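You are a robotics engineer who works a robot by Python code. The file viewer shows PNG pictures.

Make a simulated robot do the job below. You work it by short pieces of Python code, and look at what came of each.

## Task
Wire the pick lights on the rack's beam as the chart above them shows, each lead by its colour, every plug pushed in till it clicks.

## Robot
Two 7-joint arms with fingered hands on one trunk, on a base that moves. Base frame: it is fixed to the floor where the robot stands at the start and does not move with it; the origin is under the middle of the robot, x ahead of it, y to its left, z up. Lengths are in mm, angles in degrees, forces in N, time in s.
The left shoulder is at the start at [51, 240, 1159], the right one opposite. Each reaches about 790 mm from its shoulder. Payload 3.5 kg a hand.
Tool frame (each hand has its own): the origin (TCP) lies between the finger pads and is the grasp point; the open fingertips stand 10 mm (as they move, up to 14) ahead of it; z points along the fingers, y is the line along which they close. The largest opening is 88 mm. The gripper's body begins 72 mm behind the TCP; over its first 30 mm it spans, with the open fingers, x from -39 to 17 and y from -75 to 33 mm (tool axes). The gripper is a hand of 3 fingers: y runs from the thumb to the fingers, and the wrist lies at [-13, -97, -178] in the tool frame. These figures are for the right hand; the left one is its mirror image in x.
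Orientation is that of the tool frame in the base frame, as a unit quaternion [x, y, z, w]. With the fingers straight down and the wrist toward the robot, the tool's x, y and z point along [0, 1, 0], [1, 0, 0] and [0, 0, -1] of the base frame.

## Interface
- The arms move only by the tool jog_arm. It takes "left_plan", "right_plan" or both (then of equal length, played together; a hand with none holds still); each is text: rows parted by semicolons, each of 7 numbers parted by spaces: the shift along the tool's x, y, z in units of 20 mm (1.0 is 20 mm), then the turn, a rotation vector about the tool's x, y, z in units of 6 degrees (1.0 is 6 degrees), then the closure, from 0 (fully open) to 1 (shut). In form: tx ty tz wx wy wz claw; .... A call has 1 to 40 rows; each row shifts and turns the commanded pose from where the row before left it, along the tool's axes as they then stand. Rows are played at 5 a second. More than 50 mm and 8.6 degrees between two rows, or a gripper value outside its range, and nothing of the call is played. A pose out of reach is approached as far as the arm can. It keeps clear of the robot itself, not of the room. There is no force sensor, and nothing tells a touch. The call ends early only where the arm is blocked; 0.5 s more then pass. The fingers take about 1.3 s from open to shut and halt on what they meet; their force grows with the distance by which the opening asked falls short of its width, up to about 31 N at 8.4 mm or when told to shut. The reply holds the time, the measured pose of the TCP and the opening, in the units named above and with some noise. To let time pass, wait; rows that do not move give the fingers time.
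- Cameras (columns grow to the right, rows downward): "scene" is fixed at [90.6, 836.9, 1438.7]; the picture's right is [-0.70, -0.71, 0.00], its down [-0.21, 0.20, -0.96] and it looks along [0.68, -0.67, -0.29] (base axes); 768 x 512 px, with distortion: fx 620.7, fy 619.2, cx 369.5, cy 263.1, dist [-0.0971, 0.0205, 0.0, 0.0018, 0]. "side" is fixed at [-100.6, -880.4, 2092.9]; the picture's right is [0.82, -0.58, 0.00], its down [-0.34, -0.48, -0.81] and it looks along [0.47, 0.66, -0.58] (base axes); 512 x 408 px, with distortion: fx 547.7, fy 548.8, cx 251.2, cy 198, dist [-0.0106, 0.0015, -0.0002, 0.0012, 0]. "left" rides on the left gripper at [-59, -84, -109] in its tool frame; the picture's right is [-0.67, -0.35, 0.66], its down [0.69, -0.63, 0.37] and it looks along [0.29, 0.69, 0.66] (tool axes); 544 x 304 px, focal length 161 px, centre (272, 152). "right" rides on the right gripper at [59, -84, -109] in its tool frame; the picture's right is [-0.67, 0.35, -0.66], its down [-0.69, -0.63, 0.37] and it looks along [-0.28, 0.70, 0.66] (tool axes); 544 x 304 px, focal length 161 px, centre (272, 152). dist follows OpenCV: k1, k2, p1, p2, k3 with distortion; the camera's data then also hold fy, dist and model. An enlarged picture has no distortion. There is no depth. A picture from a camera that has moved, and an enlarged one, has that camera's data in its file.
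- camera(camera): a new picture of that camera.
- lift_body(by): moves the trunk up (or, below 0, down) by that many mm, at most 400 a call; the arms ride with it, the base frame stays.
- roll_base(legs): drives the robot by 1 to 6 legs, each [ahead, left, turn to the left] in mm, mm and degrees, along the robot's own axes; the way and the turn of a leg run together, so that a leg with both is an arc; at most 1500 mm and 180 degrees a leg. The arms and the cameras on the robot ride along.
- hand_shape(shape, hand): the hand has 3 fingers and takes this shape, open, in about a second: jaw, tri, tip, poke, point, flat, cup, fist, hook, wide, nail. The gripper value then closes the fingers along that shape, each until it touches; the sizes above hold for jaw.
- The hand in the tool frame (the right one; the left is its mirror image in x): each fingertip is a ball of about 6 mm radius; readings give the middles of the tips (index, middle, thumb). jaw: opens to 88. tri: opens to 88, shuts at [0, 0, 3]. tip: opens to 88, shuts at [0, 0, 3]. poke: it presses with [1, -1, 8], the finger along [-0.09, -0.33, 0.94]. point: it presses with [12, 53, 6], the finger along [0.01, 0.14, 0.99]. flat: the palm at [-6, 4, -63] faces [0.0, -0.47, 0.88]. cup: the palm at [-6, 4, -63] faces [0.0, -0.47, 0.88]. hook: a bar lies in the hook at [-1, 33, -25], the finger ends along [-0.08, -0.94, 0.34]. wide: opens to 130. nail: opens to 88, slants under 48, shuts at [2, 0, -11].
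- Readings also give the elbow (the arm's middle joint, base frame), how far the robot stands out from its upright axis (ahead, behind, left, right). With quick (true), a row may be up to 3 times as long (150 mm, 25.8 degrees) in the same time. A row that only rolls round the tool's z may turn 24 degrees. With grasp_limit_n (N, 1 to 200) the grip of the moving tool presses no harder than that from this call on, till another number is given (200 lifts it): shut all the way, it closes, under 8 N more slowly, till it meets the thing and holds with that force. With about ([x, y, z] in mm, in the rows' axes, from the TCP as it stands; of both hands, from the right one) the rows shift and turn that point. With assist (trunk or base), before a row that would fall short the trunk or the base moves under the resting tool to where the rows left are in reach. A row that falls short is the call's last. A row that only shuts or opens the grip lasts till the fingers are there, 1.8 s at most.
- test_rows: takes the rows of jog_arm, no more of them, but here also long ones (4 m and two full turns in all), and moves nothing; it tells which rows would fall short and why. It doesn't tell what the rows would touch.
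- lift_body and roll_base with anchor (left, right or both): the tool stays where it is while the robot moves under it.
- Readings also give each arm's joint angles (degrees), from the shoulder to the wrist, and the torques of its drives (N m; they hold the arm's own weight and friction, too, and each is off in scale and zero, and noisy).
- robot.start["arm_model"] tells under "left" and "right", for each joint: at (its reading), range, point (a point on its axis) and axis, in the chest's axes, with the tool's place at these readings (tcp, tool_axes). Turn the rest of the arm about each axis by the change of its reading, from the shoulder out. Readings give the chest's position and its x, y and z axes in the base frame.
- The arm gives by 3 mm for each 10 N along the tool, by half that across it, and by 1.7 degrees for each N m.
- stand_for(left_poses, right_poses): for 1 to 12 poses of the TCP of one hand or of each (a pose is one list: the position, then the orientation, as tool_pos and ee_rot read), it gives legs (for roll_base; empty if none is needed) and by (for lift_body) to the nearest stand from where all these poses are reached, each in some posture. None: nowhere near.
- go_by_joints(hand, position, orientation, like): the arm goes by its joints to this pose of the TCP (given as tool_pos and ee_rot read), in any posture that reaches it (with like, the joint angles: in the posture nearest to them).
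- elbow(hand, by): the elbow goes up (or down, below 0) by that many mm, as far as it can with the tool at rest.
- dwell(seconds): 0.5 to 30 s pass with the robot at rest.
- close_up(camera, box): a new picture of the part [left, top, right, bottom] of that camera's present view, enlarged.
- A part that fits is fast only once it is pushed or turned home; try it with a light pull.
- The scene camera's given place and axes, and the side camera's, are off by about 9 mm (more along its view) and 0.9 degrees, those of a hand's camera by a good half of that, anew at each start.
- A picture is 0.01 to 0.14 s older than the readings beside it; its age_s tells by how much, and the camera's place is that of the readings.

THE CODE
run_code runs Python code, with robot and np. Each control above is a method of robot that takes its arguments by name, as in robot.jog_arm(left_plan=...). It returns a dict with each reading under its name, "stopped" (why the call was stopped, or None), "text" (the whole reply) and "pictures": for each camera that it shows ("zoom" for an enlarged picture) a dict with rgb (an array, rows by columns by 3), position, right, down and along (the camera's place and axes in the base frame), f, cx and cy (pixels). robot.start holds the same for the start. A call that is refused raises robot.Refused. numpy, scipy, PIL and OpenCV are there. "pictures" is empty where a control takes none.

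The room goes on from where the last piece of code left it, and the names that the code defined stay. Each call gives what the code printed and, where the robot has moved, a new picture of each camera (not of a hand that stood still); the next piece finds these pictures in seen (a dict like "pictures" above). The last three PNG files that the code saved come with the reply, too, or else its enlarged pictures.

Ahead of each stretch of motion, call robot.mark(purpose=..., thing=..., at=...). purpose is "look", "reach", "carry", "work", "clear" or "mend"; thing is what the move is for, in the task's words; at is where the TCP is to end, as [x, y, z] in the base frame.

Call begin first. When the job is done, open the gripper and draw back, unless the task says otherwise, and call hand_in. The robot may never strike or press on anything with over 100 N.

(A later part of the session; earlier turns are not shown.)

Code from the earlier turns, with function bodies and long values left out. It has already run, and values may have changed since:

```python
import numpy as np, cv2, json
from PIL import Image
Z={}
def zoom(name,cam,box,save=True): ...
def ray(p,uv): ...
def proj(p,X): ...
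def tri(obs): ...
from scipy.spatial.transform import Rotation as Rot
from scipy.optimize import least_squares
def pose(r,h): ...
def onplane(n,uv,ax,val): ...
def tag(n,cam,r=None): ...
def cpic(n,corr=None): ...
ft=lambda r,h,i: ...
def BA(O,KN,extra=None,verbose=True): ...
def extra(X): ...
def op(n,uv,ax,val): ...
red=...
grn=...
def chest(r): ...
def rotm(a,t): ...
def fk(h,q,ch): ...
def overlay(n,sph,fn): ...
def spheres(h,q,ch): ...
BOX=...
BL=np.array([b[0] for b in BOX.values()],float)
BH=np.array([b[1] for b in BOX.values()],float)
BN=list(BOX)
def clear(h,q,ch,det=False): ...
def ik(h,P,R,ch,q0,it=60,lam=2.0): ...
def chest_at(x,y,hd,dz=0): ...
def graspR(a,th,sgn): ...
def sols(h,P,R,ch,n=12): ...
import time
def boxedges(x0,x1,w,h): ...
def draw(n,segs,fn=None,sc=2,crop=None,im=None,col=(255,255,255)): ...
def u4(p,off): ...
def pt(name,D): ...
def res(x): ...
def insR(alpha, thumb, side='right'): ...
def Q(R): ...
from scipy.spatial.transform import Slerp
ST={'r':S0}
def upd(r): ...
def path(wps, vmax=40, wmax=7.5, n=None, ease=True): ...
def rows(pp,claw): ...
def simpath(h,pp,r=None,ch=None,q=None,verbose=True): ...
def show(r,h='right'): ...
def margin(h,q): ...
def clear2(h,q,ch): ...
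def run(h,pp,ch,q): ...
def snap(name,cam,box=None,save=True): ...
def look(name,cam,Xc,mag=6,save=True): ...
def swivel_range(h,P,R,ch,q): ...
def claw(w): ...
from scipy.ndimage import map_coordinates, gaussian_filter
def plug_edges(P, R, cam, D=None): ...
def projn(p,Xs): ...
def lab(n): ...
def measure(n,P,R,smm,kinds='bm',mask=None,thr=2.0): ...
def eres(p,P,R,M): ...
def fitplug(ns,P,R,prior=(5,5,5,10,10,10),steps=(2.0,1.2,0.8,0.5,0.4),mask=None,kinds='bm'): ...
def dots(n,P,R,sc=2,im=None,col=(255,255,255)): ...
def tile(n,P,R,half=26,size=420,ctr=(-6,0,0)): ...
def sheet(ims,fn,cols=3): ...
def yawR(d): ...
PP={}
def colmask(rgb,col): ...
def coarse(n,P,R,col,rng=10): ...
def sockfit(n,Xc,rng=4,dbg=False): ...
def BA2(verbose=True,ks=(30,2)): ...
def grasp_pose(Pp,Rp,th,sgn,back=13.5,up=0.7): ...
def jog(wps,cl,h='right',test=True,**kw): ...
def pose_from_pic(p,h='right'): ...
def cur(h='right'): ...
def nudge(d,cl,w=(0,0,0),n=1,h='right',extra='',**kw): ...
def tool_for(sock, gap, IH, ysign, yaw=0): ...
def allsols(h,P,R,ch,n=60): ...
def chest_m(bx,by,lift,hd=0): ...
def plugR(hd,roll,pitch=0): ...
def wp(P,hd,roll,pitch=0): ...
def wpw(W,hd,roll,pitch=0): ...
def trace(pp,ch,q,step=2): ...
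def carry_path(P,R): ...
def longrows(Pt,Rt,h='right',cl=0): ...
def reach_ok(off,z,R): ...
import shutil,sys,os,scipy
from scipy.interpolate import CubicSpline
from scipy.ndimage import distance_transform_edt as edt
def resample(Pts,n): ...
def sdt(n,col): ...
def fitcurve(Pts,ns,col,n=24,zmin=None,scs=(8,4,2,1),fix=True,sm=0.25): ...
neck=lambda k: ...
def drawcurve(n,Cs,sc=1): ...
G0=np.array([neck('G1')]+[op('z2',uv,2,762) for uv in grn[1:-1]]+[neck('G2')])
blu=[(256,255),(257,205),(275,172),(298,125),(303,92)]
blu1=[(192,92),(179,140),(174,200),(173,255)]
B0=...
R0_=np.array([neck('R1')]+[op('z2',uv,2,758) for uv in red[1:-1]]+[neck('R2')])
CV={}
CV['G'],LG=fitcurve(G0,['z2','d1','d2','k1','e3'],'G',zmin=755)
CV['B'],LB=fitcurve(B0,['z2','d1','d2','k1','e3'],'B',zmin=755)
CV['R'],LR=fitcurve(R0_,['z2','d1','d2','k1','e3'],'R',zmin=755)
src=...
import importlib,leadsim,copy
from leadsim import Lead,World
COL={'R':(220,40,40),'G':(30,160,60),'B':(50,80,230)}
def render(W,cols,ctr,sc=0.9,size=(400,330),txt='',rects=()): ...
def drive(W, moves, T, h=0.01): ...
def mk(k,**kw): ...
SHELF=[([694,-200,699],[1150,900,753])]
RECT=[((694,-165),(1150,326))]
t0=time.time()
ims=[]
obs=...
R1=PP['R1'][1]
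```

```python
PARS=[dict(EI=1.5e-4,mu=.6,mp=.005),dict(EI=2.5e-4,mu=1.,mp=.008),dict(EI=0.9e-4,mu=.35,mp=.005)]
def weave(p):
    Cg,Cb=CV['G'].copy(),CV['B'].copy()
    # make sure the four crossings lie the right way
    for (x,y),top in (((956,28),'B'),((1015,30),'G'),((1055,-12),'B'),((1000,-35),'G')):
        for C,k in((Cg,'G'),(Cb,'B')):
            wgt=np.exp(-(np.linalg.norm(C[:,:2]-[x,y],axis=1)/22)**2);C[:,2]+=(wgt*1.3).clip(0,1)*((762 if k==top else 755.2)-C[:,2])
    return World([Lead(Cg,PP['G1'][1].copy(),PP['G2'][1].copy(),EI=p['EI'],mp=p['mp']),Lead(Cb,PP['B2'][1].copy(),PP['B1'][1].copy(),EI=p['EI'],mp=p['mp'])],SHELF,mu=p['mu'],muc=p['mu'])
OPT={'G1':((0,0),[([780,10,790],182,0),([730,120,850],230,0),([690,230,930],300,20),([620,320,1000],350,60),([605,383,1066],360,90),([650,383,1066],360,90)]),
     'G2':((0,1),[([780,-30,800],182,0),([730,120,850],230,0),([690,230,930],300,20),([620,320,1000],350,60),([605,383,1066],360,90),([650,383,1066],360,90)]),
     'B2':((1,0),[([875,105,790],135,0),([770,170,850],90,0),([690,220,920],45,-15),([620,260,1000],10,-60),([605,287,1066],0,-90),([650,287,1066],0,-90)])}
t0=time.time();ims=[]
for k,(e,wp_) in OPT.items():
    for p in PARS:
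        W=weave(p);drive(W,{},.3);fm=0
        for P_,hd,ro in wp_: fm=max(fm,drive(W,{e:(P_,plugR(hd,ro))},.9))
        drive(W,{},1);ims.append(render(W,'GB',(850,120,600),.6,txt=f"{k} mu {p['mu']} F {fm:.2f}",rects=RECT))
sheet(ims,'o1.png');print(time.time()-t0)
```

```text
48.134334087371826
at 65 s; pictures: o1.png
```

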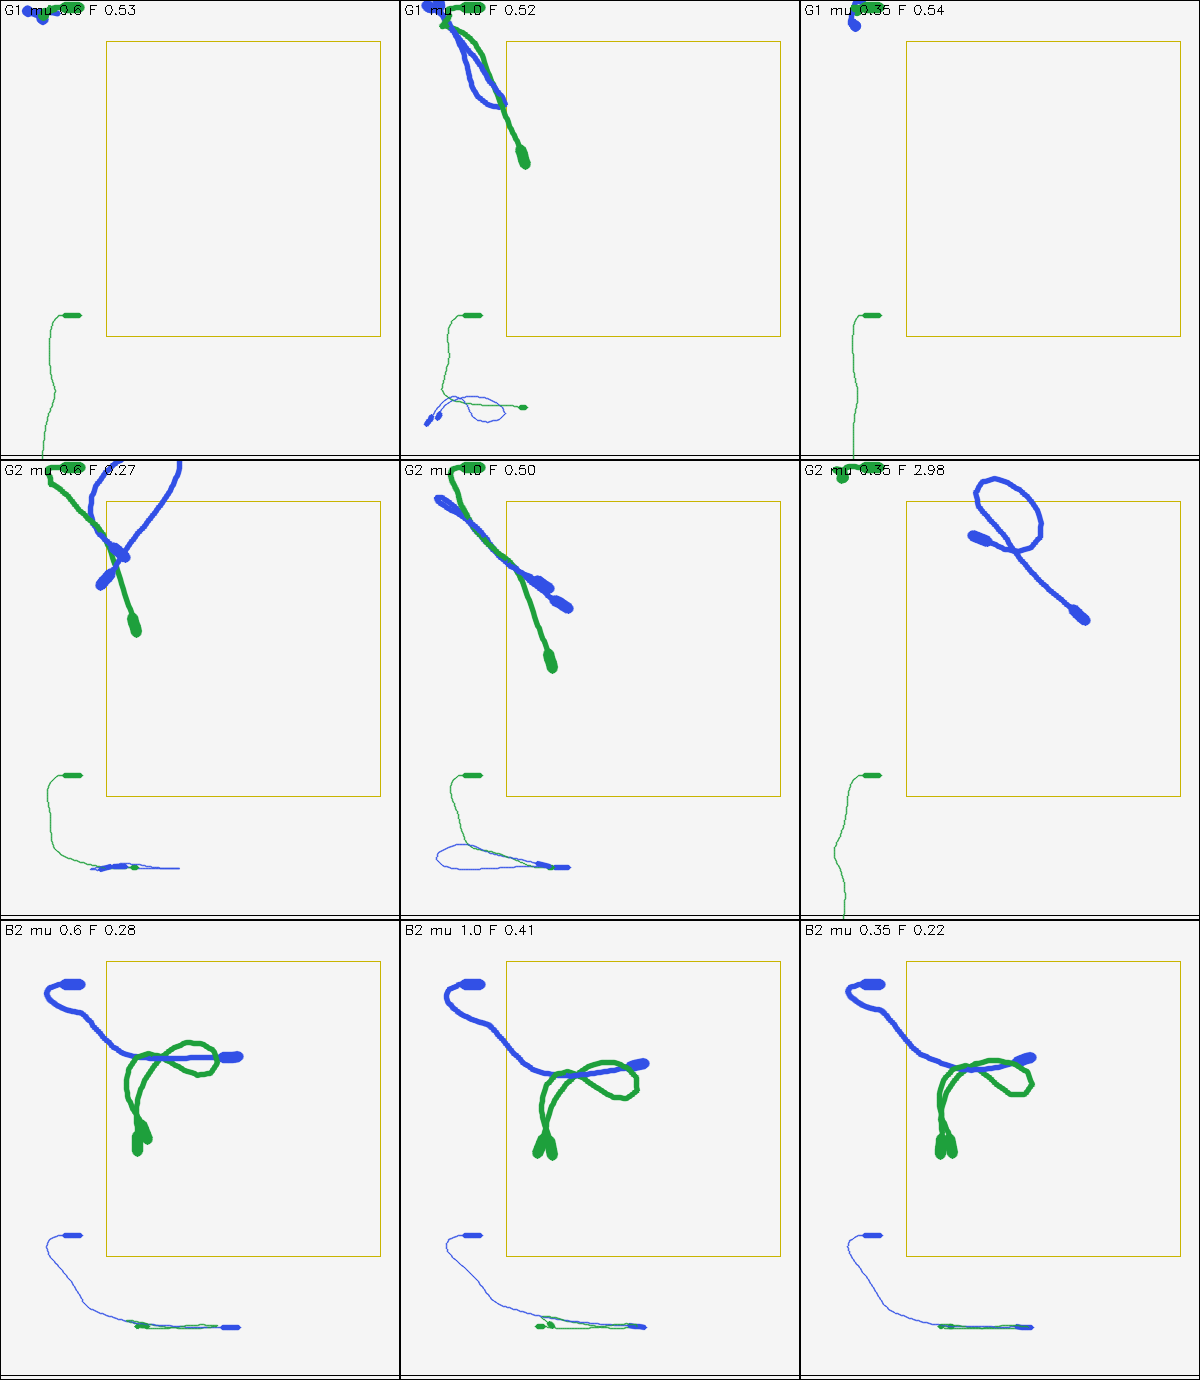

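```python
def red_floor(p):
    l=mk('R',EI=p['EI'],mp=p['mp']);mid=(l.N[1]+l.N[-2])/2;ap=l.N[l.nb//2];d=ap-mid;a=np.arctan2(d[1],d[0])
    Rz=yawR(90-np.degrees(a));l.move(Rz,-Rz@mid*[1,1,0]-[0,0,.7528]);return l
def hold2(Pc,Rh):
    # Pc: middle of the two plug bodies; Rh: plug frame
    return {(1,0):(Pc+Rh@[12.8,-7,0],Rh),(1,1):(Pc+Rh@[12.8,7,0],Rh)}
def handR(beta,roll=0,yaw=0): return yawR(yaw)@Rot.from_euler('x',roll,degrees=True).as_matrix()@Rot.from_euler('y',beta,degrees=True).as_matrix()@yawR(180)
def fish_world(p,flip=False):
    g=mk('G',EI=p['EI'],mp=p['mp']);mid=(g.N[0]+g.N[-1])/2;g.move(np.eye(3),np.array([-.42,0.06,.42])-mid)
    W=World([red_floor(p),g],mu=p['mu'],muc=p['mu']);return W
def render3(W,cols,ctr=(-40,130,0),sc=.9,txt=''):
    im=np.full((520,400,3),245,np.uint8);S=[]
    top=lambda p:(int(200+(p[0]-ctr[0])*sc),int(180-(p[1]-ctr[1])*sc));side=lambda p:(int(200+(p[0]-ctr[0])*sc),int(515-p[2]*sc))
    cv2.line(im,(0,515),(400,515),(0,0,0),1)
    for l,c in zip(W.L,cols):
        N=l.N*1e3
        for i in range(l.nb):
            for k in range(4):
                a,b=N[i]+(N[i+1]-N[i])*k/4,N[i]+(N[i+1]-N[i])*(k+1)/4;S.append(((a[2]+b[2])/2,a,b,c,9 if (i==0 and k<3) or (i==l.nb-1 and k>0) else 3))
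    for z,a,b,c,t in sorted(S,key=lambda s:s[0]):
        cv2.line(im,top(a),top(b),COL[c],t,cv2.LINE_AA);cv2.line(im,side(a),side(b),COL[c],max(1,t//2),cv2.LINE_AA)
    cv2.putText(im,txt,(4,14),0,0.45,(0,0,0));cv2.rectangle(im,(0,0),(399,519),(0,0,0));return im
p=PARS[0];ims=[]
for beta,z in((30,105),(50,110),(70,120),(85,125)):
    W=fish_world(p);drive(W,hold2(np.array([-420,60,330.]),handR(0)),.3);drive(W,hold2(np.array([-330,60,290.]),handR(beta*.6)),.8)
    drive(W,hold2(np.array([-330,60,200.]),handR(0)),.6)
    drive(W,hold2(np.array([-370,60,z]),handR(0)),.8);drive(W,hold2(np.array([-370,60,z]),handR(beta)),.6);drive(W,hold2(np.array([-300,60,z]),handR(beta)),1)
    N=W.L[1].N*1e3;print(beta,z,'tip x',N[:,0].max().round()+300,np.round(N[:,2]).astype(int).tolist());ims.append(render3(W,'RG',ctr=(-130,130,0),txt=f'{beta} {z}'))
print(np.round(W.L[0].N[:,2]*1e3,1).tolist())
sheet(ims,'o1.png',4)
```

```text
30 105 tip x 149.0 [111, 94, 90, 89, 87, 81, 70, 53, 31, 12, 2, 2, 2, 2, 2, 3, 11, 29, 48, 64, 73, 78, 80, 85, 94, 111]
50 110 tip x 137.0 [120, 93, 85, 82, 81, 76, 66, 48, 27, 9, 2, 2, 2, 2, 2, 2, 8, 23, 40, 54, 63, 67, 72, 80, 93, 120]
70 120 tip x 122.0 [132, 99, 87, 81, 77, 72, 59, 40, 19, 5, 2, 2, 2, 2, 2, 2, 4, 13, 29, 45, 57, 64, 71, 82, 99, 132]
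85 125 tip x 107.0 [138, 102, 87, 79, 73, 66, 51, 30, 11, 2, 2, 2, 2, 2, 3, 2, 2, 8, 21, 37, 51, 61, 71, 84, 102, 138]
[7.5, 7.5, 8.8, 6.0, 3.4, 2.0, 2.1, 2.8, 3.2, 2.4, 2.2, 2.0, 2.4, 2.1, 2.1, 2.1, 2.1, 2.1, 2.1, 2.2, 2.2, 2.0, 2.1, 4.2, 7.4, 7.5]
at 65 s; pictures: o1.png
```

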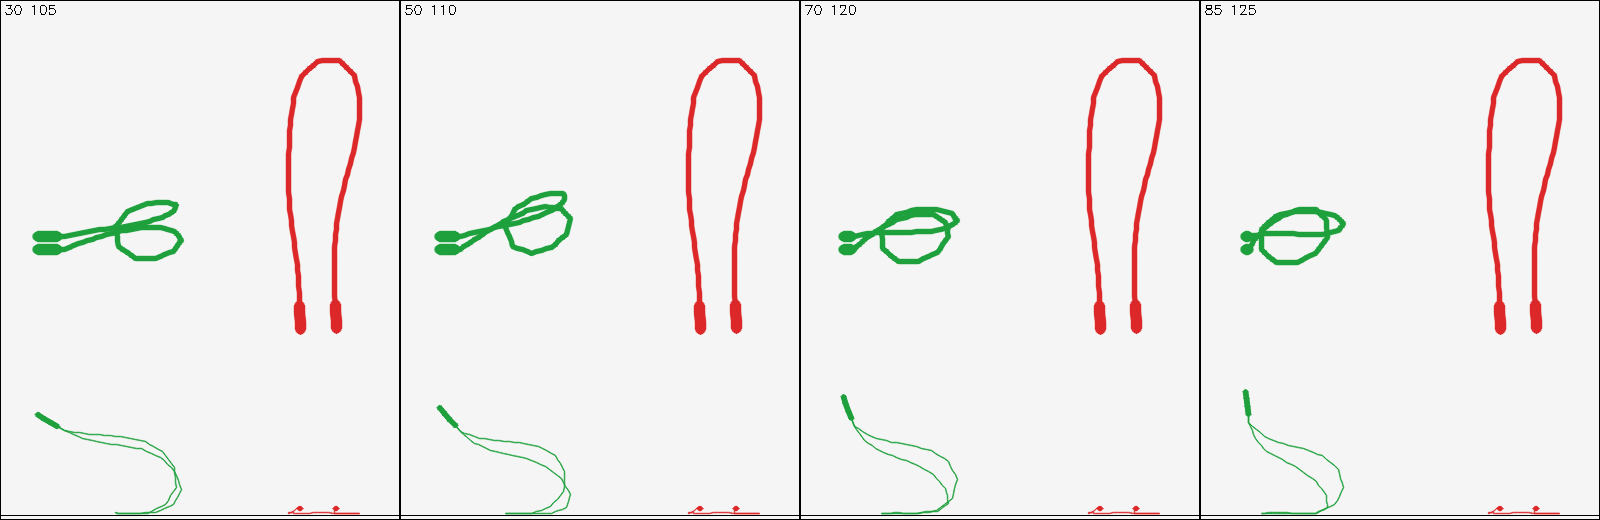

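```python
def laydown(W,x,y,z,beta,roll=0):
    drive(W,hold2(np.array([-420,y,330.]),handR(0)),.2);drive(W,hold2(np.array([x+130,y,310.]),handR(60)),1.)
    drive(W,hold2(np.array([x+130,y,275.]),handR(60)),.5);drive(W,hold2(np.array([x+30,y,215.]),handR(beta)),.6);drive(W,hold2(np.array([x,y,z]),handR(beta,roll)),.8)
ims=[]
for p in PARS:
  for beta,z in((30,105),(55,110),(80,115),(110,125)):
    W=fish_world(p);laydown(W,-300,40,z,beta);t=[W.L[1].N[:,0].max()*1e3]
    for k in range(1,6): drive(W,hold2(np.array([-300+20*k,40,z]),handR(beta)),.3);t.append(W.L[1].N[12:14,0].mean()*1e3)
    N=W.L[1].N*1e3;print(p['mu'],beta,z,np.round(t),np.round(N[7:19,2]).astype(int).tolist());ims.append(render3(W,'RG',ctr=(-90,130,0),txt=f"{p['mu']} {beta} {z}"))
sheet(ims,'o1.png',4)
```

```text
0.6 30 105 [-116. -134. -133. -132. -132. -132.] [44, 23, 7, 2, 2, 2, 2, 2, 2, 8, 24, 44]
0.6 55 110 [-144. -143. -143. -143. -143. -144.] [4, 2, 2, 3, 2, 2, 3, 2, 2, 2, 2, 3]
0.6 80 115 [-142. -142. -142. -142. -142. -142.] [2, 2, 3, 3, 2, 2, 3, 2, 2, 2, 2, 2]
0.6 110 125 [-164. -165. -164. -164. -164. -164.] [8, 2, 2, 2, 2, 2, 3, 2, 2, 2, 2, 8]
1.0 30 105 [-118. -134. -133. -132. -132. -132.] [51, 29, 10, 2, 2, 2, 2, 2, 2, 10, 27, 47]
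1.0 55 110 [-140. -140. -140. -139. -139. -140.] [4, 2, 2, 3, 2, 2, 3, 2, 2, 2, 2, 2]
1.0 80 115 [-141. -140. -140. -140. -140. -140.] [2, 2, 3, 3, 2, 2, 3, 2, 2, 2, 2, 2]
1.0 110 125 [-160. -161. -161. -161. -161. -161.] [7, 2, 2, 2, 2, 2, 3, 2, 2, 2, 2, 8]
0.35 30 105 [-77. -58. -38. -19.  -3.  16.] [2, 2, 2, 2, 2, 2, 3, 2, 2, 2, 2, 2]
0.35 55 110 [-89. -71. -51. -31. -14.   2.] [2, 2, 3, 3, 2, 2, 3, 2, 2, 2, 2, 2]
0.35 80 115 [-127.  -92.  -75.  -55.  -35.  -19.] [2, 2, 3, 3, 2, 2, 3, 2, 2, 2, 2, 2]
0.35 110 125 [-172. -172. -172. -171. -171. -171.] [9, 2, 2, 2, 2, 2, 3, 2, 2, 2, 2, 8]
at 65 s; pictures: o1.png
```

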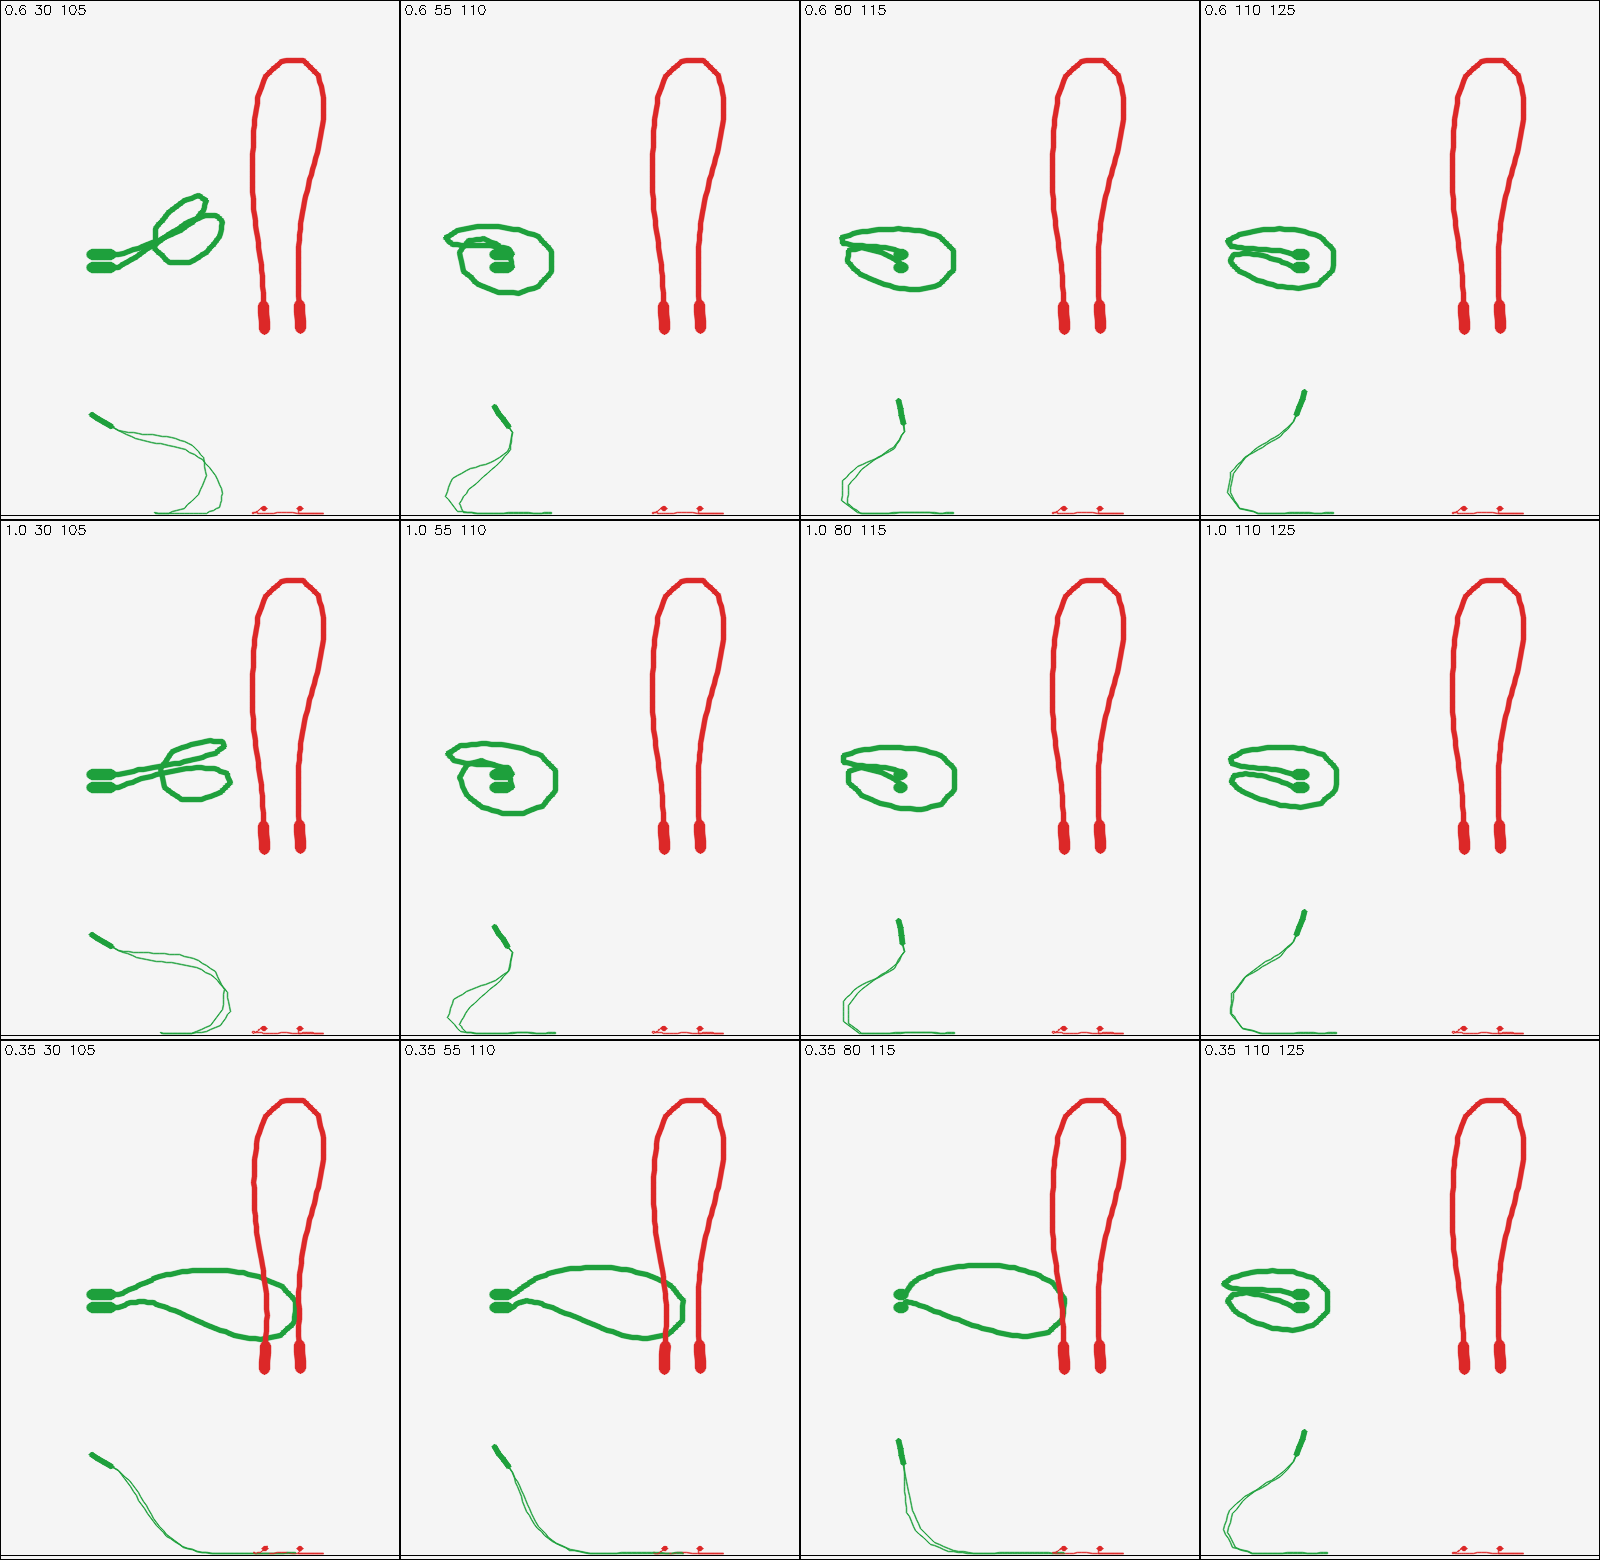

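```python
def laydown(W,x,y,z,beta,roll=0):
    drive(W,hold2(np.array([-420,y,330.]),handR(0)),.2);drive(W,hold2(np.array([x+190,y,315.]),handR(70)),1.)
    drive(W,hold2(np.array([x+190,y,275.]),handR(70)),.4);drive(W,hold2(np.array([x+60,y,225.]),handR(60)),.5);drive(W,hold2(np.array([x-30,y,z]),handR(beta,roll)),.7)
ims=[];t0=time.time()
for p in PARS[:2]:
  for beta,z,amp in((20,100,0),(40,105,0),(20,100,30),(40,105,30)):
    W=fish_world(p);laydown(W,-290,45,z,beta);t=[W.L[1].N[:,0].max()*1e3]
    for k in range(1,13): drive(W,hold2(np.array([-320+10*k,45+amp*(-1)**k*(k<12),z]),handR(beta)),.4);t.append(W.L[1].N[12:14,0].mean()*1e3)
    N=W.L[1].N*1e3;print(p['mu'],beta,amp,np.round(t),np.round(N[7:19,2]).astype(int).tolist());ims.append(render3(W,'RG',ctr=(-90,130,0),txt=f"{p['mu']} {beta} {amp}"))
sheet(ims,'o1.png',4);print(time.time()-t0)
```

```text
0.6 20 0 [-90. -80. -70. -60. -50. -40. -30. -24. -16.  -8.  -0.   8.  15.] [3, 2, 3, 3, 2, 2, 3, 2, 2, 2, 2, 2]
0.6 40 0 [-92. -88. -79. -69. -59. -49. -39. -29. -24. -17.  -9.  -2.   6.] [2, 2, 3, 3, 2, 2, 3, 2, 2, 2, 2, 2]
0.6 20 30 [-90. -82. -71. -61. -51. -40. -31. -24. -13.  -8.   4.  10.  17.] [2, 2, 3, 3, 2, 2, 3, 2, 2, 2, 2, 2]
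0.6 40 30 [-92. -89. -77. -68. -57. -48. -37. -28. -20. -16.  -5.  -0.  11.] [2, 2, 3, 3, 2, 2, 3, 2, 2, 2, 2, 2]
1.0 20 0 [-90. -78. -68. -58. -48. -38. -28. -26. -24. -23. -22. -22. -21.] [2, 2, 3, 3, 2, 2, 3, 3, 3, 3, 2, 2]
1.0 40 0 [-91. -91. -80. -72. -63. -54. -45. -36. -27. -26. -26. -26. -25.] [2, 2, 4, 4, 2, 2, 3, 4, 5, 5, 4, 2]
1.0 20 30 [-90. -79. -69. -58. -49. -38. -29. -25. -22. -19. -16. -15. -15.] [2, 2, 3, 3, 2, 2, 3, 3, 3, 3, 2, 2]
1.0 40 30 [-91. -89. -77. -70. -58. -50. -38. -30. -25. -24. -24. -24. -24.] [2, 3, 4, 4, 2, 2, 3, 4, 5, 5, 4, 2]
50.86477613449097
at 65 s; pictures: o1.png
```

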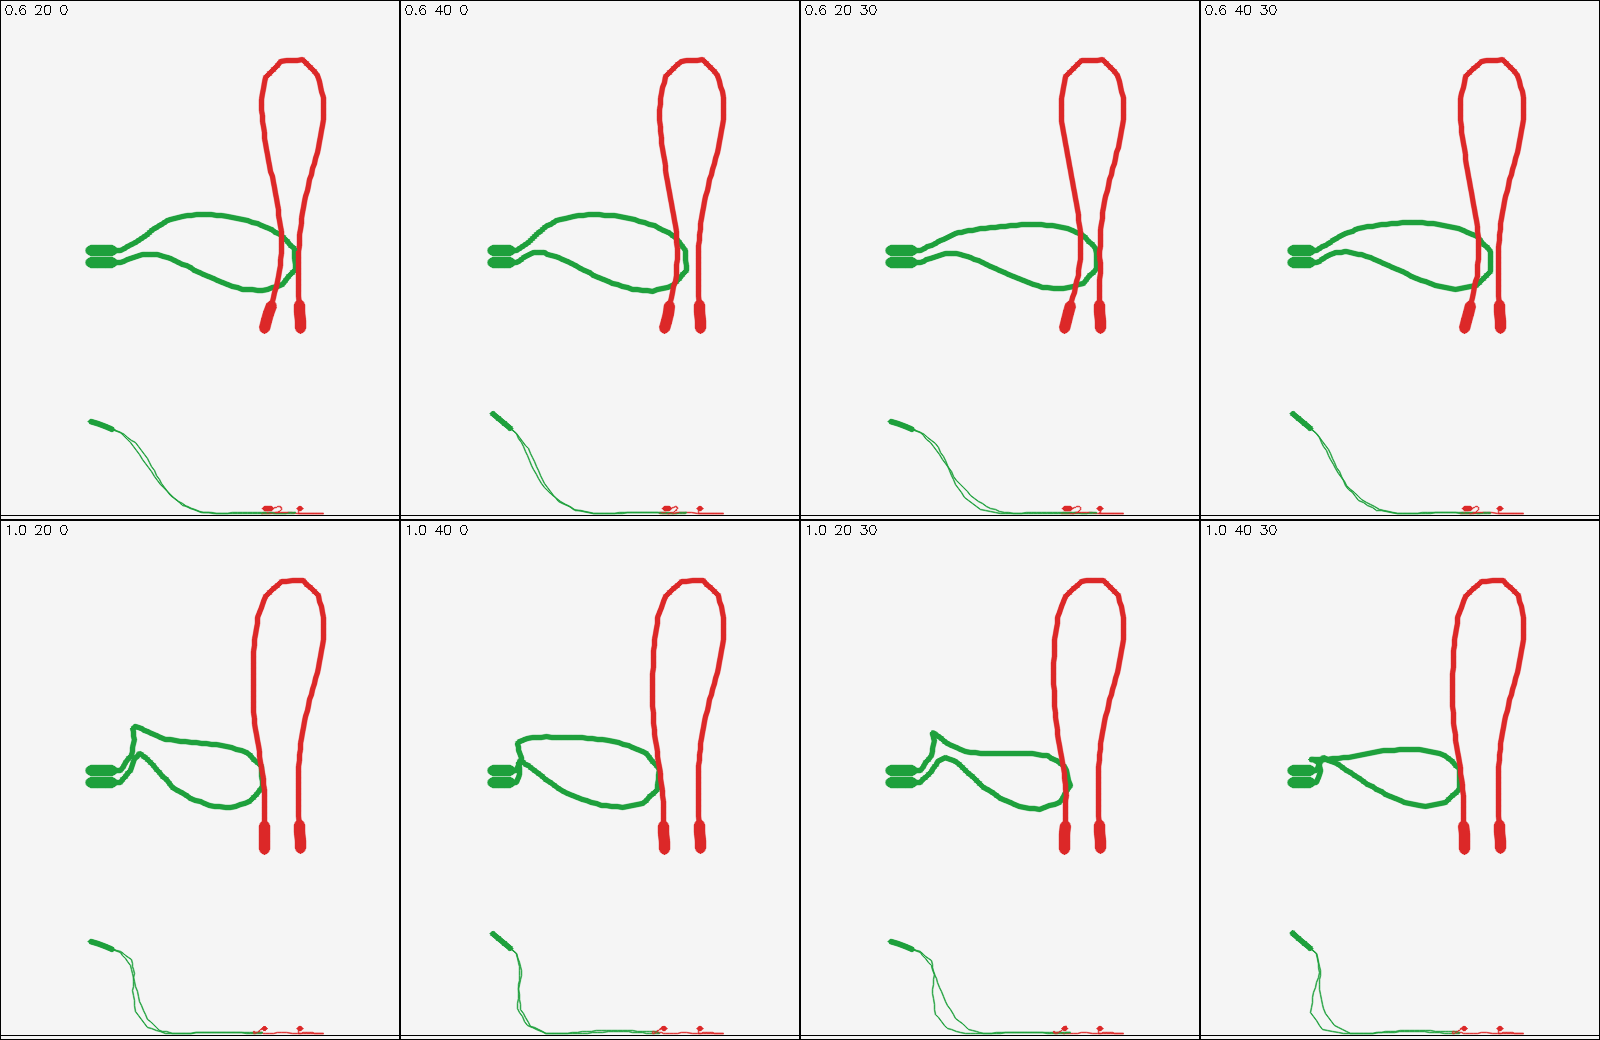

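```python
def tipof(W):
    N=W.L[1].N*1e3;return N[10:16].mean(0),N[:,0].max()
def stage1(p,beta=15,z=100):
    W=fish_world(p);laydown(W,-290,45,z,beta);x=-320
    while x<-170 and tipof(W)[1]<45: x+=10;drive(W,hold2(np.array([x,45,z]),handR(beta)),.2)
    return W,x
S1={i:stage1(PARS[i]) for i in (0,2)}
ims=[];t0=time.time();S2={}
for i in (0,2):
  for yaw in (0,40):
    W=copy.deepcopy(S1[i][0]);x=S1[i][1];y=45;drive(W,hold2(np.array([x,y,100]),handR(15,0,yaw)),.4)
    for k in range(18):
        y+=20;x+=np.clip((55-tipof(W)[1])*.4,-8,6);x=min(x,-140);drive(W,hold2(np.array([x,y,100]),handR(15,0,yaw)),.3)
        if k in(5,11,17):ims.append(render3(W,'RG',ctr=(-40,220,0),sc=.7,txt=f"{PARS[i]['mu']} yaw {yaw} x {x:.0f} y {y}"))
    S2[(i,yaw)]=(W,x,y)
sheet(ims,'o1.png',6);print(time.time()-t0)
```

```text
22.767536640167236
at 65 s; pictures: none, as the robot has not moved
```

View /workdir/runs/start0/o1.png

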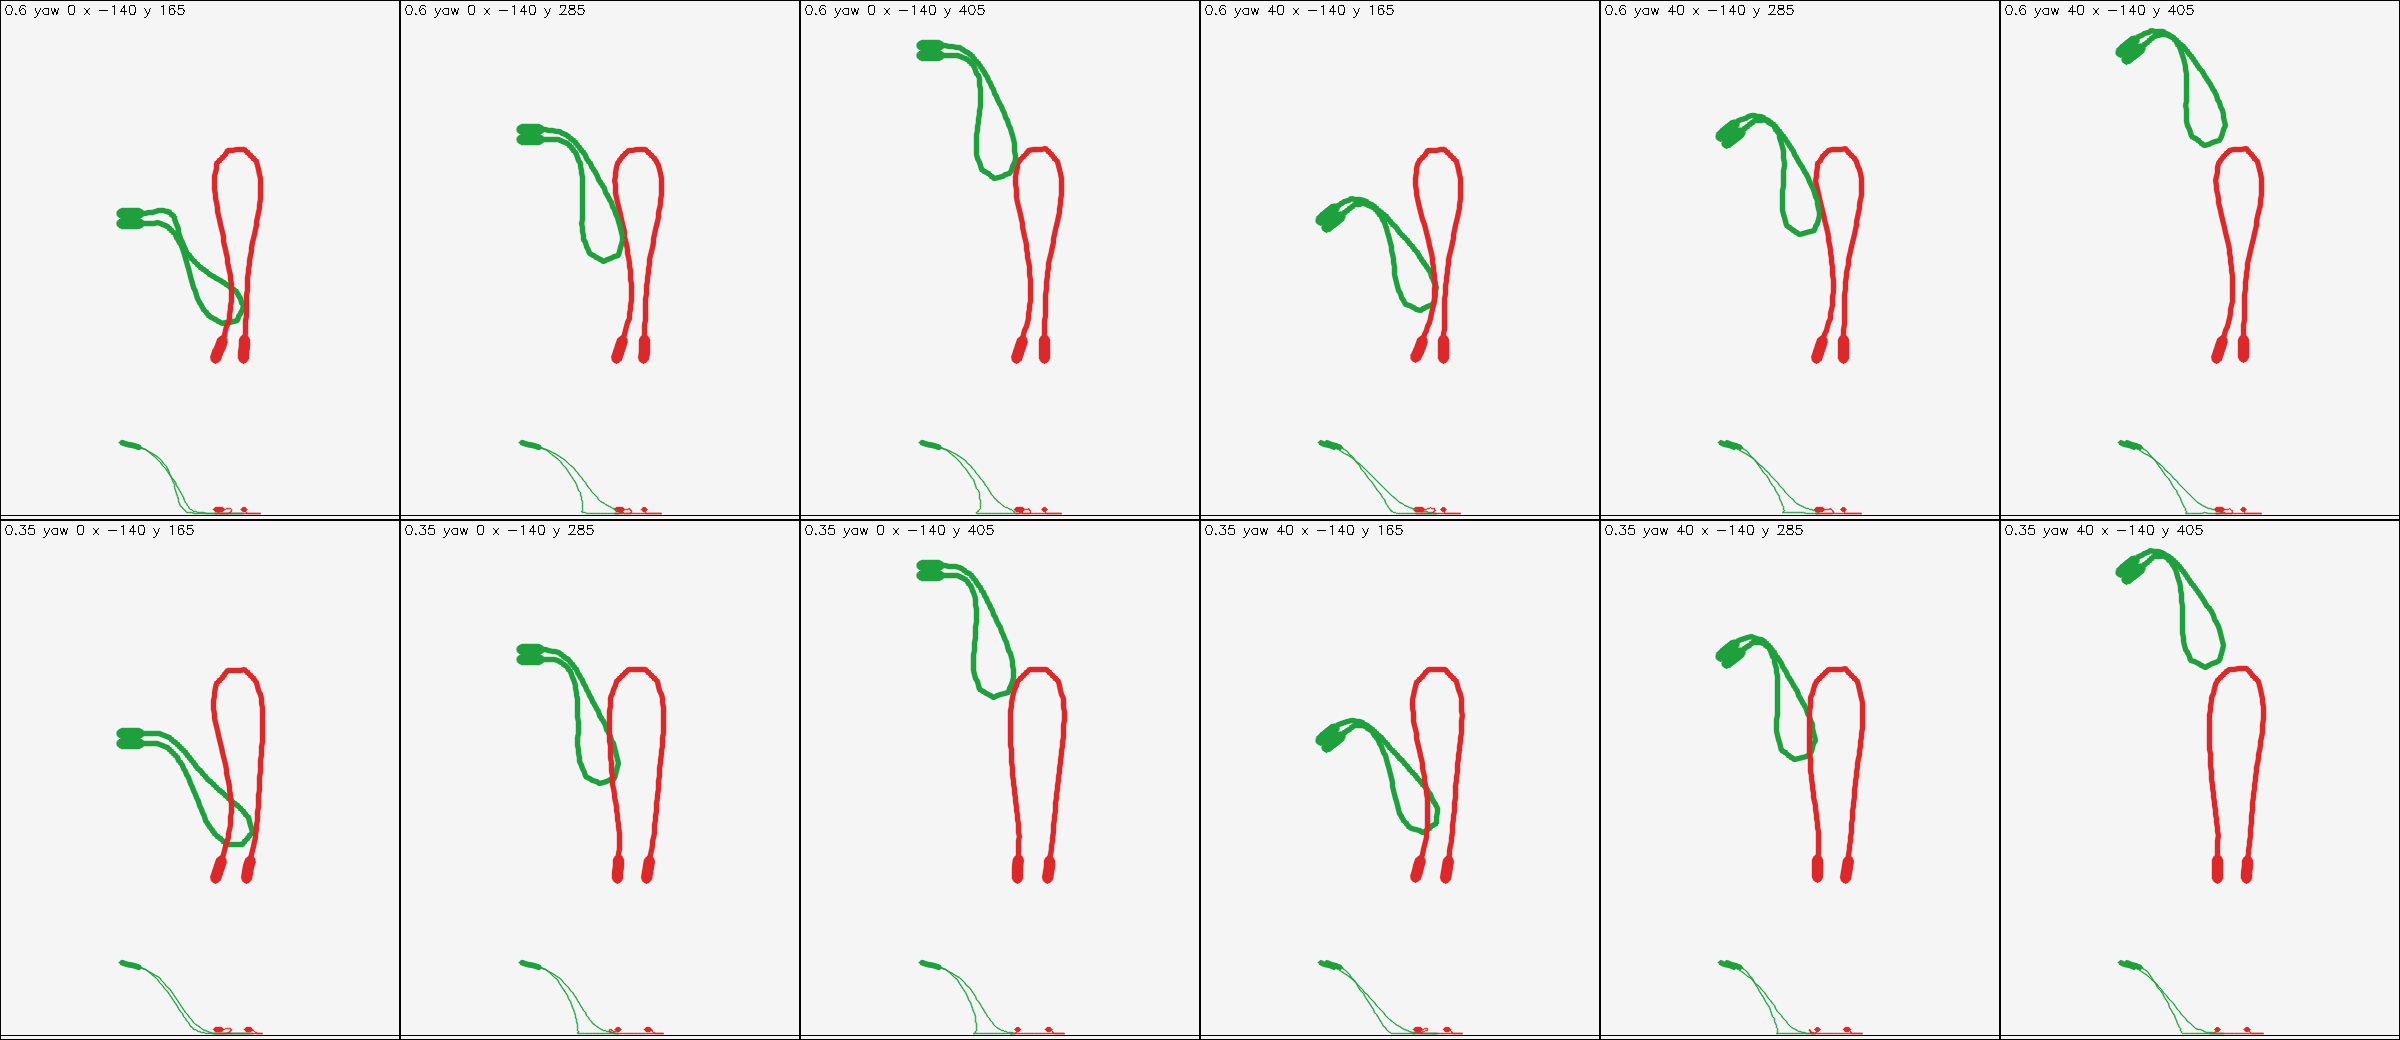

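```python
snap('r7','side',[45,195,145,275])
for z in (750,775,800):
    print(z,[op('r3',uv,2,z+25) for uv in[(163,267),(207,252),(267,340),(222,355)]],op('r3',(222,362),2,z))
snap('r8','left',[130,170,300,300]);snap('r9','side',[0,200,200,360])
```

```text
750 [array([245.3, 907.8, 775. ]), array([302.7, 905.6, 775. ]), array([299.4, 694.4, 775. ]), array([244.8, 699.6, 775. ])] [246.6 717.2 750. ]
775 [array([238.7, 873.8, 800. ]), array([295. , 871.6, 800. ]), array([291.8, 664.5, 800. ]), array([238.2, 669.5, 800. ])] [240.2 687.4 775. ]
800 [array([232.2, 839.7, 825. ]), array([287.4, 837.6, 825. ]), array([284.1, 634.5, 825. ]), array([231.6, 639.5, 825. ])] [233.7 657.6 800. ]
at 65 s; pictures: r7.png, r8.png, r9.png
```

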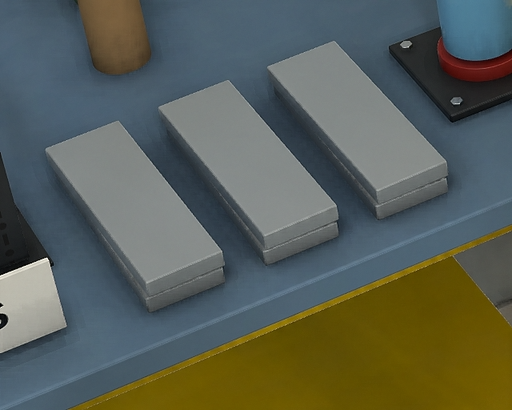

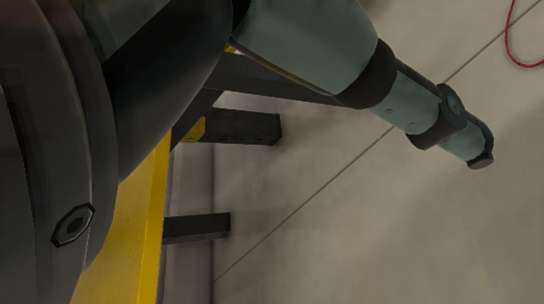

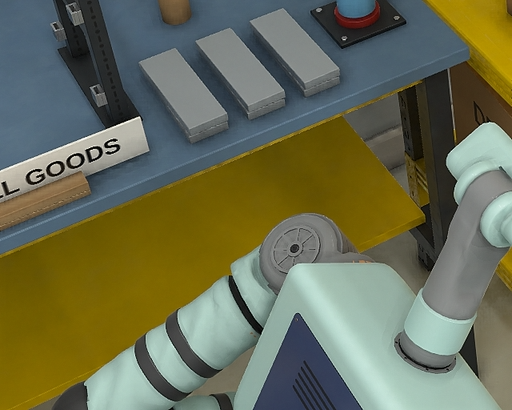

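```python
BOX['bench']=([-600,645,0],[675,1400,768]);BOX['film']=([520,720,760],[680,880,1080]);BOX['frame']=([-200,660,760],[215,1000,1120])
BOX['shelf']=([694,-200,699],[1150,900,753])
def rebox():
    global BL,BH,BN
    BL=np.array([b[0] for b in BOX.values()],float);BH=np.array([b[1] for b in BOX.values()],float);BN=list(BOX)
rebox()
cor=[[(44,146),(120,121),(224,252),(146,283)],[(158,105),(229,80),(338,208),(263,237)],[(266,65),(334,41),(447,162),(378,191)]]
for c_ in cor: print([op('r7',uv,2,788).round().tolist() for uv in c_])
Rb=graspR([0,1,0],45,-1);print(Rb)
ch=chest(ST['r']);qL=np.array(ST['r']['left_joint angles']);Pb=np.array([372,650,850.])
for q in allsols('left',Pb,Rb,ch,50): print(np.round(q),fk('left',q,ch)[2][3],[clear('left',qL+(q-qL)*t,ch,True)[0] for t in np.linspace(0,1,9)])
```

```text
[[241.0, 893.0, 788.0], [299.0, 890.0, 788.0], [304.0, 699.0, 788.0], [247.0, 699.0, 788.0]]
[[329.0, 892.0, 788.0], [386.0, 891.0, 788.0], [391.0, 698.0, 788.0], [333.0, 698.0, 788.0]]
[[417.0, 893.0, 788.0], [473.0, 892.0, 788.0], [479.0, 701.0, 788.0], [423.0, 699.0, 788.0]]
[[ 0.   1.   0. ]
 [ 0.7 -0.   0.7]
 [ 0.7 -0.  -0.7]]
[  11.   51.  100.  134.  129. -162.   28.] [211.5 530.1 704.5] [272, 232, 170, 118, 77, 47, 28, 51, 60]
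[ -18.   46.  101.  134.  105. -114.    6.] [ 93.2 512.3 763.2] [272, 231, 163, 104, 52, 18, 1, 39, 78]
[-38.  43. 100. 135.  99. -88.   1.] [ 34.2 487.  835.1] [272, 230, 162, 100, 46, 11, -7, 36, 88]
[-57.  40.  98. 135.  94. -65.  -1.] [  6.4 455.7 919.1] [272, 231, 163, 99, 45, 8, -10, 37, 88]
[ 124.   54.   82.  134.   16. -162.  -89.] [538.  423.9 946.2] [272, 225, 143, 39, 99, 113, 86, 117, 88]
[  -7.   48.  101.  134. -162.  129.   98.] [135.5 522.  733.8] [272, 231, 172, 122, 84, 65, 75, 63, 68]
[ -44.   42.   99.  135. -129.   81.  134.] [ 21.9 477.6 860.9] [272, 227, 166, 119, 79, 57, 62, 57, 88]
[ -64.   39.   97.  135. -118.   57.  148.] [  4.3 443.8 950.1] [272, 225, 161, 112, 78, 55, 52, 56, 88]
[168.  47.  79. 134.  79.  96. -29.] [ 464.   361.5 1116.6] [272, 177, 82, 86, 113, 88, 84, 51, 88]
at 65 s; pictures: none, as the robot has not moved
```

```python
PLn,RLn=cur('left');Rb=graspR([0,1,0],35,-1);sl=Slerp([0,1],Rot.from_matrix([RLn,Rb]))
wps=[(np.array([400,440,620.]),sl(.4).as_matrix()),(np.array([380,570,810.]),sl(.9).as_matrix()),(np.array([362,690,850.]),Rb)]
pp=path([(PLn,RLn)]+wps);q=qL.copy()
for i,(P_,R_) in enumerate(pp):
    q,ok=ik('left',P_,R_,ch,q)
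    if i%2==0 or not ok:print(i,P_,np.round(q),fk('left',q,ch)[2][3],clear('left',q,ch,True),ok)
print(robot.test_rows(left_plan=rows(pp,0))['text'])
```

```text
0 [321.6 283.8 429. ] [-40.  11. -10. 136.   6. -33.  18.] [-23.9 317.6 750.2] (272, 5, 'bench') True
2 [343.4 311.6 460.4] [-38.  15.  -5. 142.  12. -42.  21.] [-19.  338.6 748.1] (251, 5, 'bench') False
3 [361.  336.5 489.5] [-38.  19.   1. 142.  18. -50.  24.] [-13.6 361.1 749.6] (229, 5, 'bench') False
4 [376.1 361.2 519.2] [-38.  25.   8. 142.  24. -56.  30.] [ -6.8 393.3 762. ] (197, 5, 'bench') False
5 [388.  385.6 549.4] [-41.  34.  16. 142.  28. -59.  40.] [  5.1 438.7 796.8] (153, 5, 'bench') False
6 [396.1 409.7 580.2] [-50.  46.  27. 142.  29. -56.  52.] [ 26.4 482.4 861.5] (110, 19, 'bench') False
7 [399.8 433.6 611.5] [-64.  55.  43. 142.  28. -49.  62.] [ 52.6 501.  937.2] (69, 19, 'bench') False
8 [399.5 456.6 644.7] [-64.  46.  54. 142.  45. -49.  47.] [ 22.1 471.2 935.2] (45, 19, 'bench') False
9 [397.2 477.8 682.1] [-64.  40.  66. 142.  63. -51.  35.] [  3.4 447.5 935.3] (30, 19, 'bench') False
10 [393.6 498.6 720.6] [-64.  37.  78. 142.  78. -54.  26.] [ -3.2 436.7 938.6] (35, 19, 'bench') False
11 [389.2 520.2 757.1] [-64.  37.  87. 142.  89. -57.  21.] [ -3.4 434.8 943.2] (68, 19, 'bench') False
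12 [384.5 544.  788.2] [-63.  38.  94. 142.  97. -61.  16.] [ -1.7 437.4 943.5] (95, 19, 'bench') False
13 [379.8 571.3 810.8] [-63.  38.  97. 142. 100. -62.  10.] [  0.3 439.3 946.5] (109, 19, 'bench') False
14 [374.8 604.4 827.3] [-63.  39.  98. 138. 105. -62.   3.] [  3.2 443.5 946.7] (102, 12, 'frame') True
16 [364.3 674.8 847.8] [-61.  43.  97. 123. 110. -63. -11.] [ 15.  461.8 939.1] (40, 12, 'frame') True
left hand would fall short: row 3, 4, 5, 6, 7, 8, 9, 10, 11, 12 (row 3: joint 4 at its end (1 is at the shoulder); short by 35.0 mm and 2.0 degrees; another posture of the arm reaches the last pose; with assist the robot looks for a place from which the rows are in reach)
left fingertips at the last pose, as now bent (base frame): [[413.0, 687.0, 844.0], [414.0, 699.0, 851.0], [314.0, 690.0, 848.0]]
at 65 s; pictures: scene, side
```

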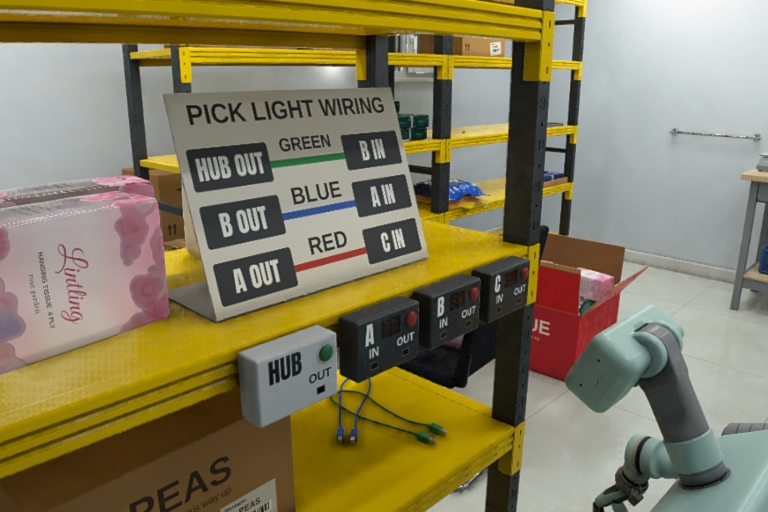

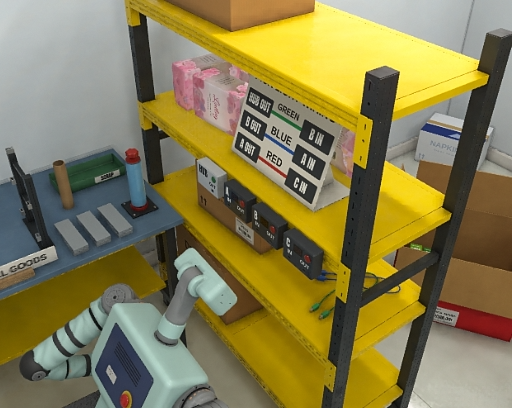

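```python
robot.mark(purpose='mend',thing='a bar to pick up the fallen red lead',at=[362,690,850])
r=robot.lift_body(by=170);show(r);show(r,'left');print(r['chest position'],r['chest axes'][0],r['trunk travel left (down, up)'])
ch=chest(r);qL=np.array(r['left_joint angles']);PLn,RLn=cur('left');sl=Slerp([0,1],Rot.from_matrix([RLn,Rb]))
wps=[(np.array([440,430,730.]),sl(.4).as_matrix()),(np.array([420,570,820.]),sl(.85).as_matrix()),(np.array([372,680,850.]),Rb)]
pp=path([(PLn,RLn)]+wps);q=qL.copy()
for i,(P_,R_) in enumerate(pp):
    q,ok=ik('left',P_,R_,ch,q)
    if i%2==0 or not ok:print(i,P_,np.round(q),fk('left',q,ch)[2][3],clear('left',q,ch,True),ok)
print(robot.test_rows(left_plan=rows(pp,0))['text'])
```

```text
t 67.1 stopped None | right [ 489.2 -251.2  709.6] open 38.9 q [21.1, 64.4, -31.1, 122.6, 69.6, -89.5, 76.7] elbow [246.4, -461.0, 943.2] clear (146, 19, 'post')
t 67.1 stopped None | left [321.2 283.2 597.2] open 87.8 q [-36.8, 10.8, -10.4, 125.4, 12.4, -45.2, 18.6] elbow [-43.8, 318.2, 871.1] clear (288, 5, 'frame')
[132.7, 37.1, 1090.6] [0.9772, -0.0034, -0.2122] [-171.0, 283.0]
0 [321.2 283.2 597.2] [-37.  11. -10. 125.  12. -46.  19.] [-46.1 315.5 871. ] (289, 5, 'frame') True
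2 [357.5 307.  623. ] [-31.  12.  -7. 129.  17. -57.  21.] [-21.8 328.9 852.7] (272, 5, 'bench') True
4 [409.9 355.3 669. ] [-21.  16.   1. 132.  28. -73.  24.] [ 26.3 360.5 829.6] (236, 5, 'bench') True
6 [437.6 409.1 713.8] [-15.  23.  10. 134.  38. -84.  26.] [ 60.2 398.3 828.3] (199, 5, 'bench') True
8 [437.7 468.8 759.5] [-15.  30.  19. 136.  46. -90.  25.] [ 66.1 436.8 847.6] (168, 5, 'bench') True
10 [427.  536.5 804.2] [-18.  37.  30. 135.  53. -89.  21.] [ 57.3 470.7 878.6] (134, 5, 'frame') True
12 [408.9 605.4 832.5] [-23.  41.  40. 130.  58. -82.  11.] [ 39.3 487.9 907.4] (106, 10, 'frame') True
14 [378.9 667.4 848.1] [-28.  43.  49. 122.  63. -74.  -2.] [ 17.8 491.3 928.8] (54, 12, 'frame') True
every row is in reach
left fingertips at the last pose, as now bent (base frame): [[422.0, 678.0, 844.0], [423.0, 690.0, 851.0], [323.0, 681.0, 848.0]]
at 67 s; pictures: scene, right, left, side
```

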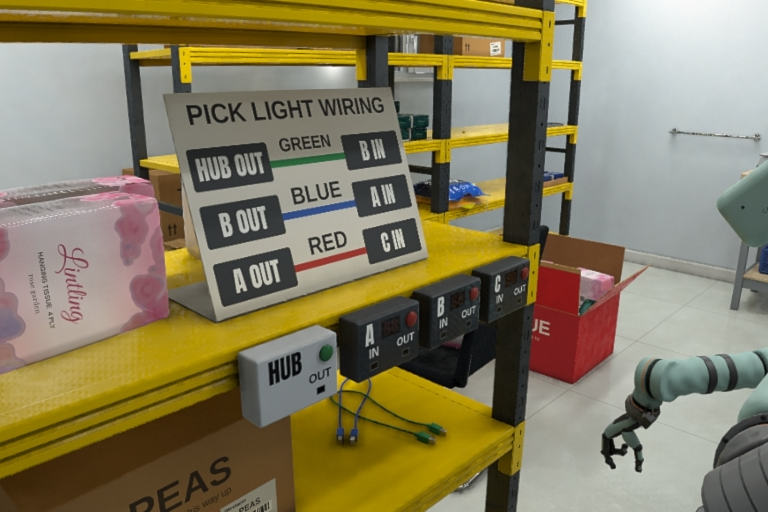

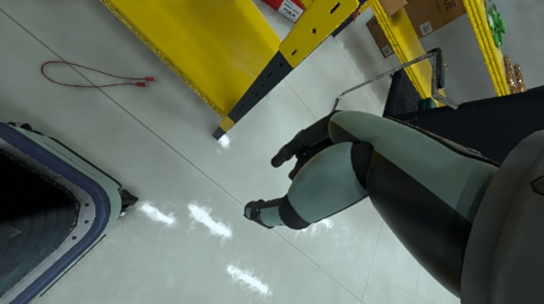

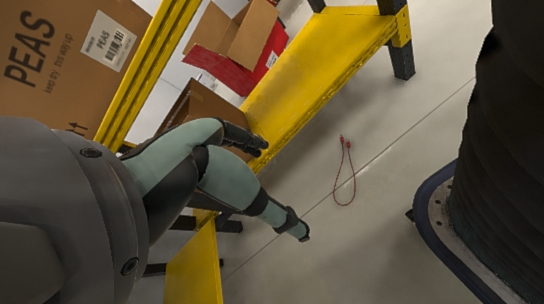

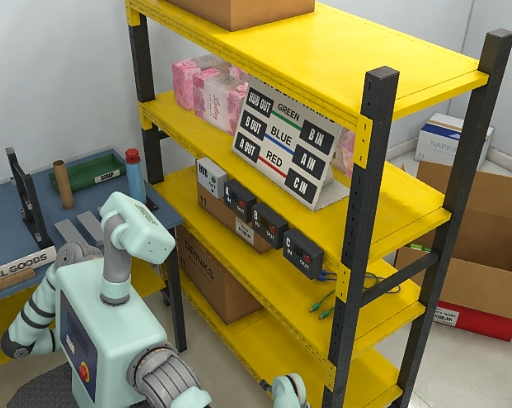

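```python
r=jog(wps,0,h='left',test=False)
look('s1','left',[362,790,788],2)
print([np.round(proj(cpic('s1'),op('r7',uv,2,788))).tolist() for c_ in cor for uv in c_])
```

```text
t 71.0 stopped None | left [373.7 681.2 850. ] open 87.8 q [-32.1, 44.9, 50.1, 120.2, 64.4, -69.1, -3.6] elbow [7.6, 497.1, 944.1] clear (38, 12, 'frame')
   err mm [1.7 1.2 0. ] deg [-0.2 -0.  -0.2]
[[315.0, 404.0], [274.0, 293.0], [398.0, 181.0], [540.0, 373.0], [256.0, 248.0], [230.0, 181.0], [293.0, 37.0], [354.0, 121.0], [218.0, 151.0], [201.0, 104.0], [234.0, -37.0], [268.0, 6.0]]
at 71 s; pictures: scene, left, side, s1.png
```

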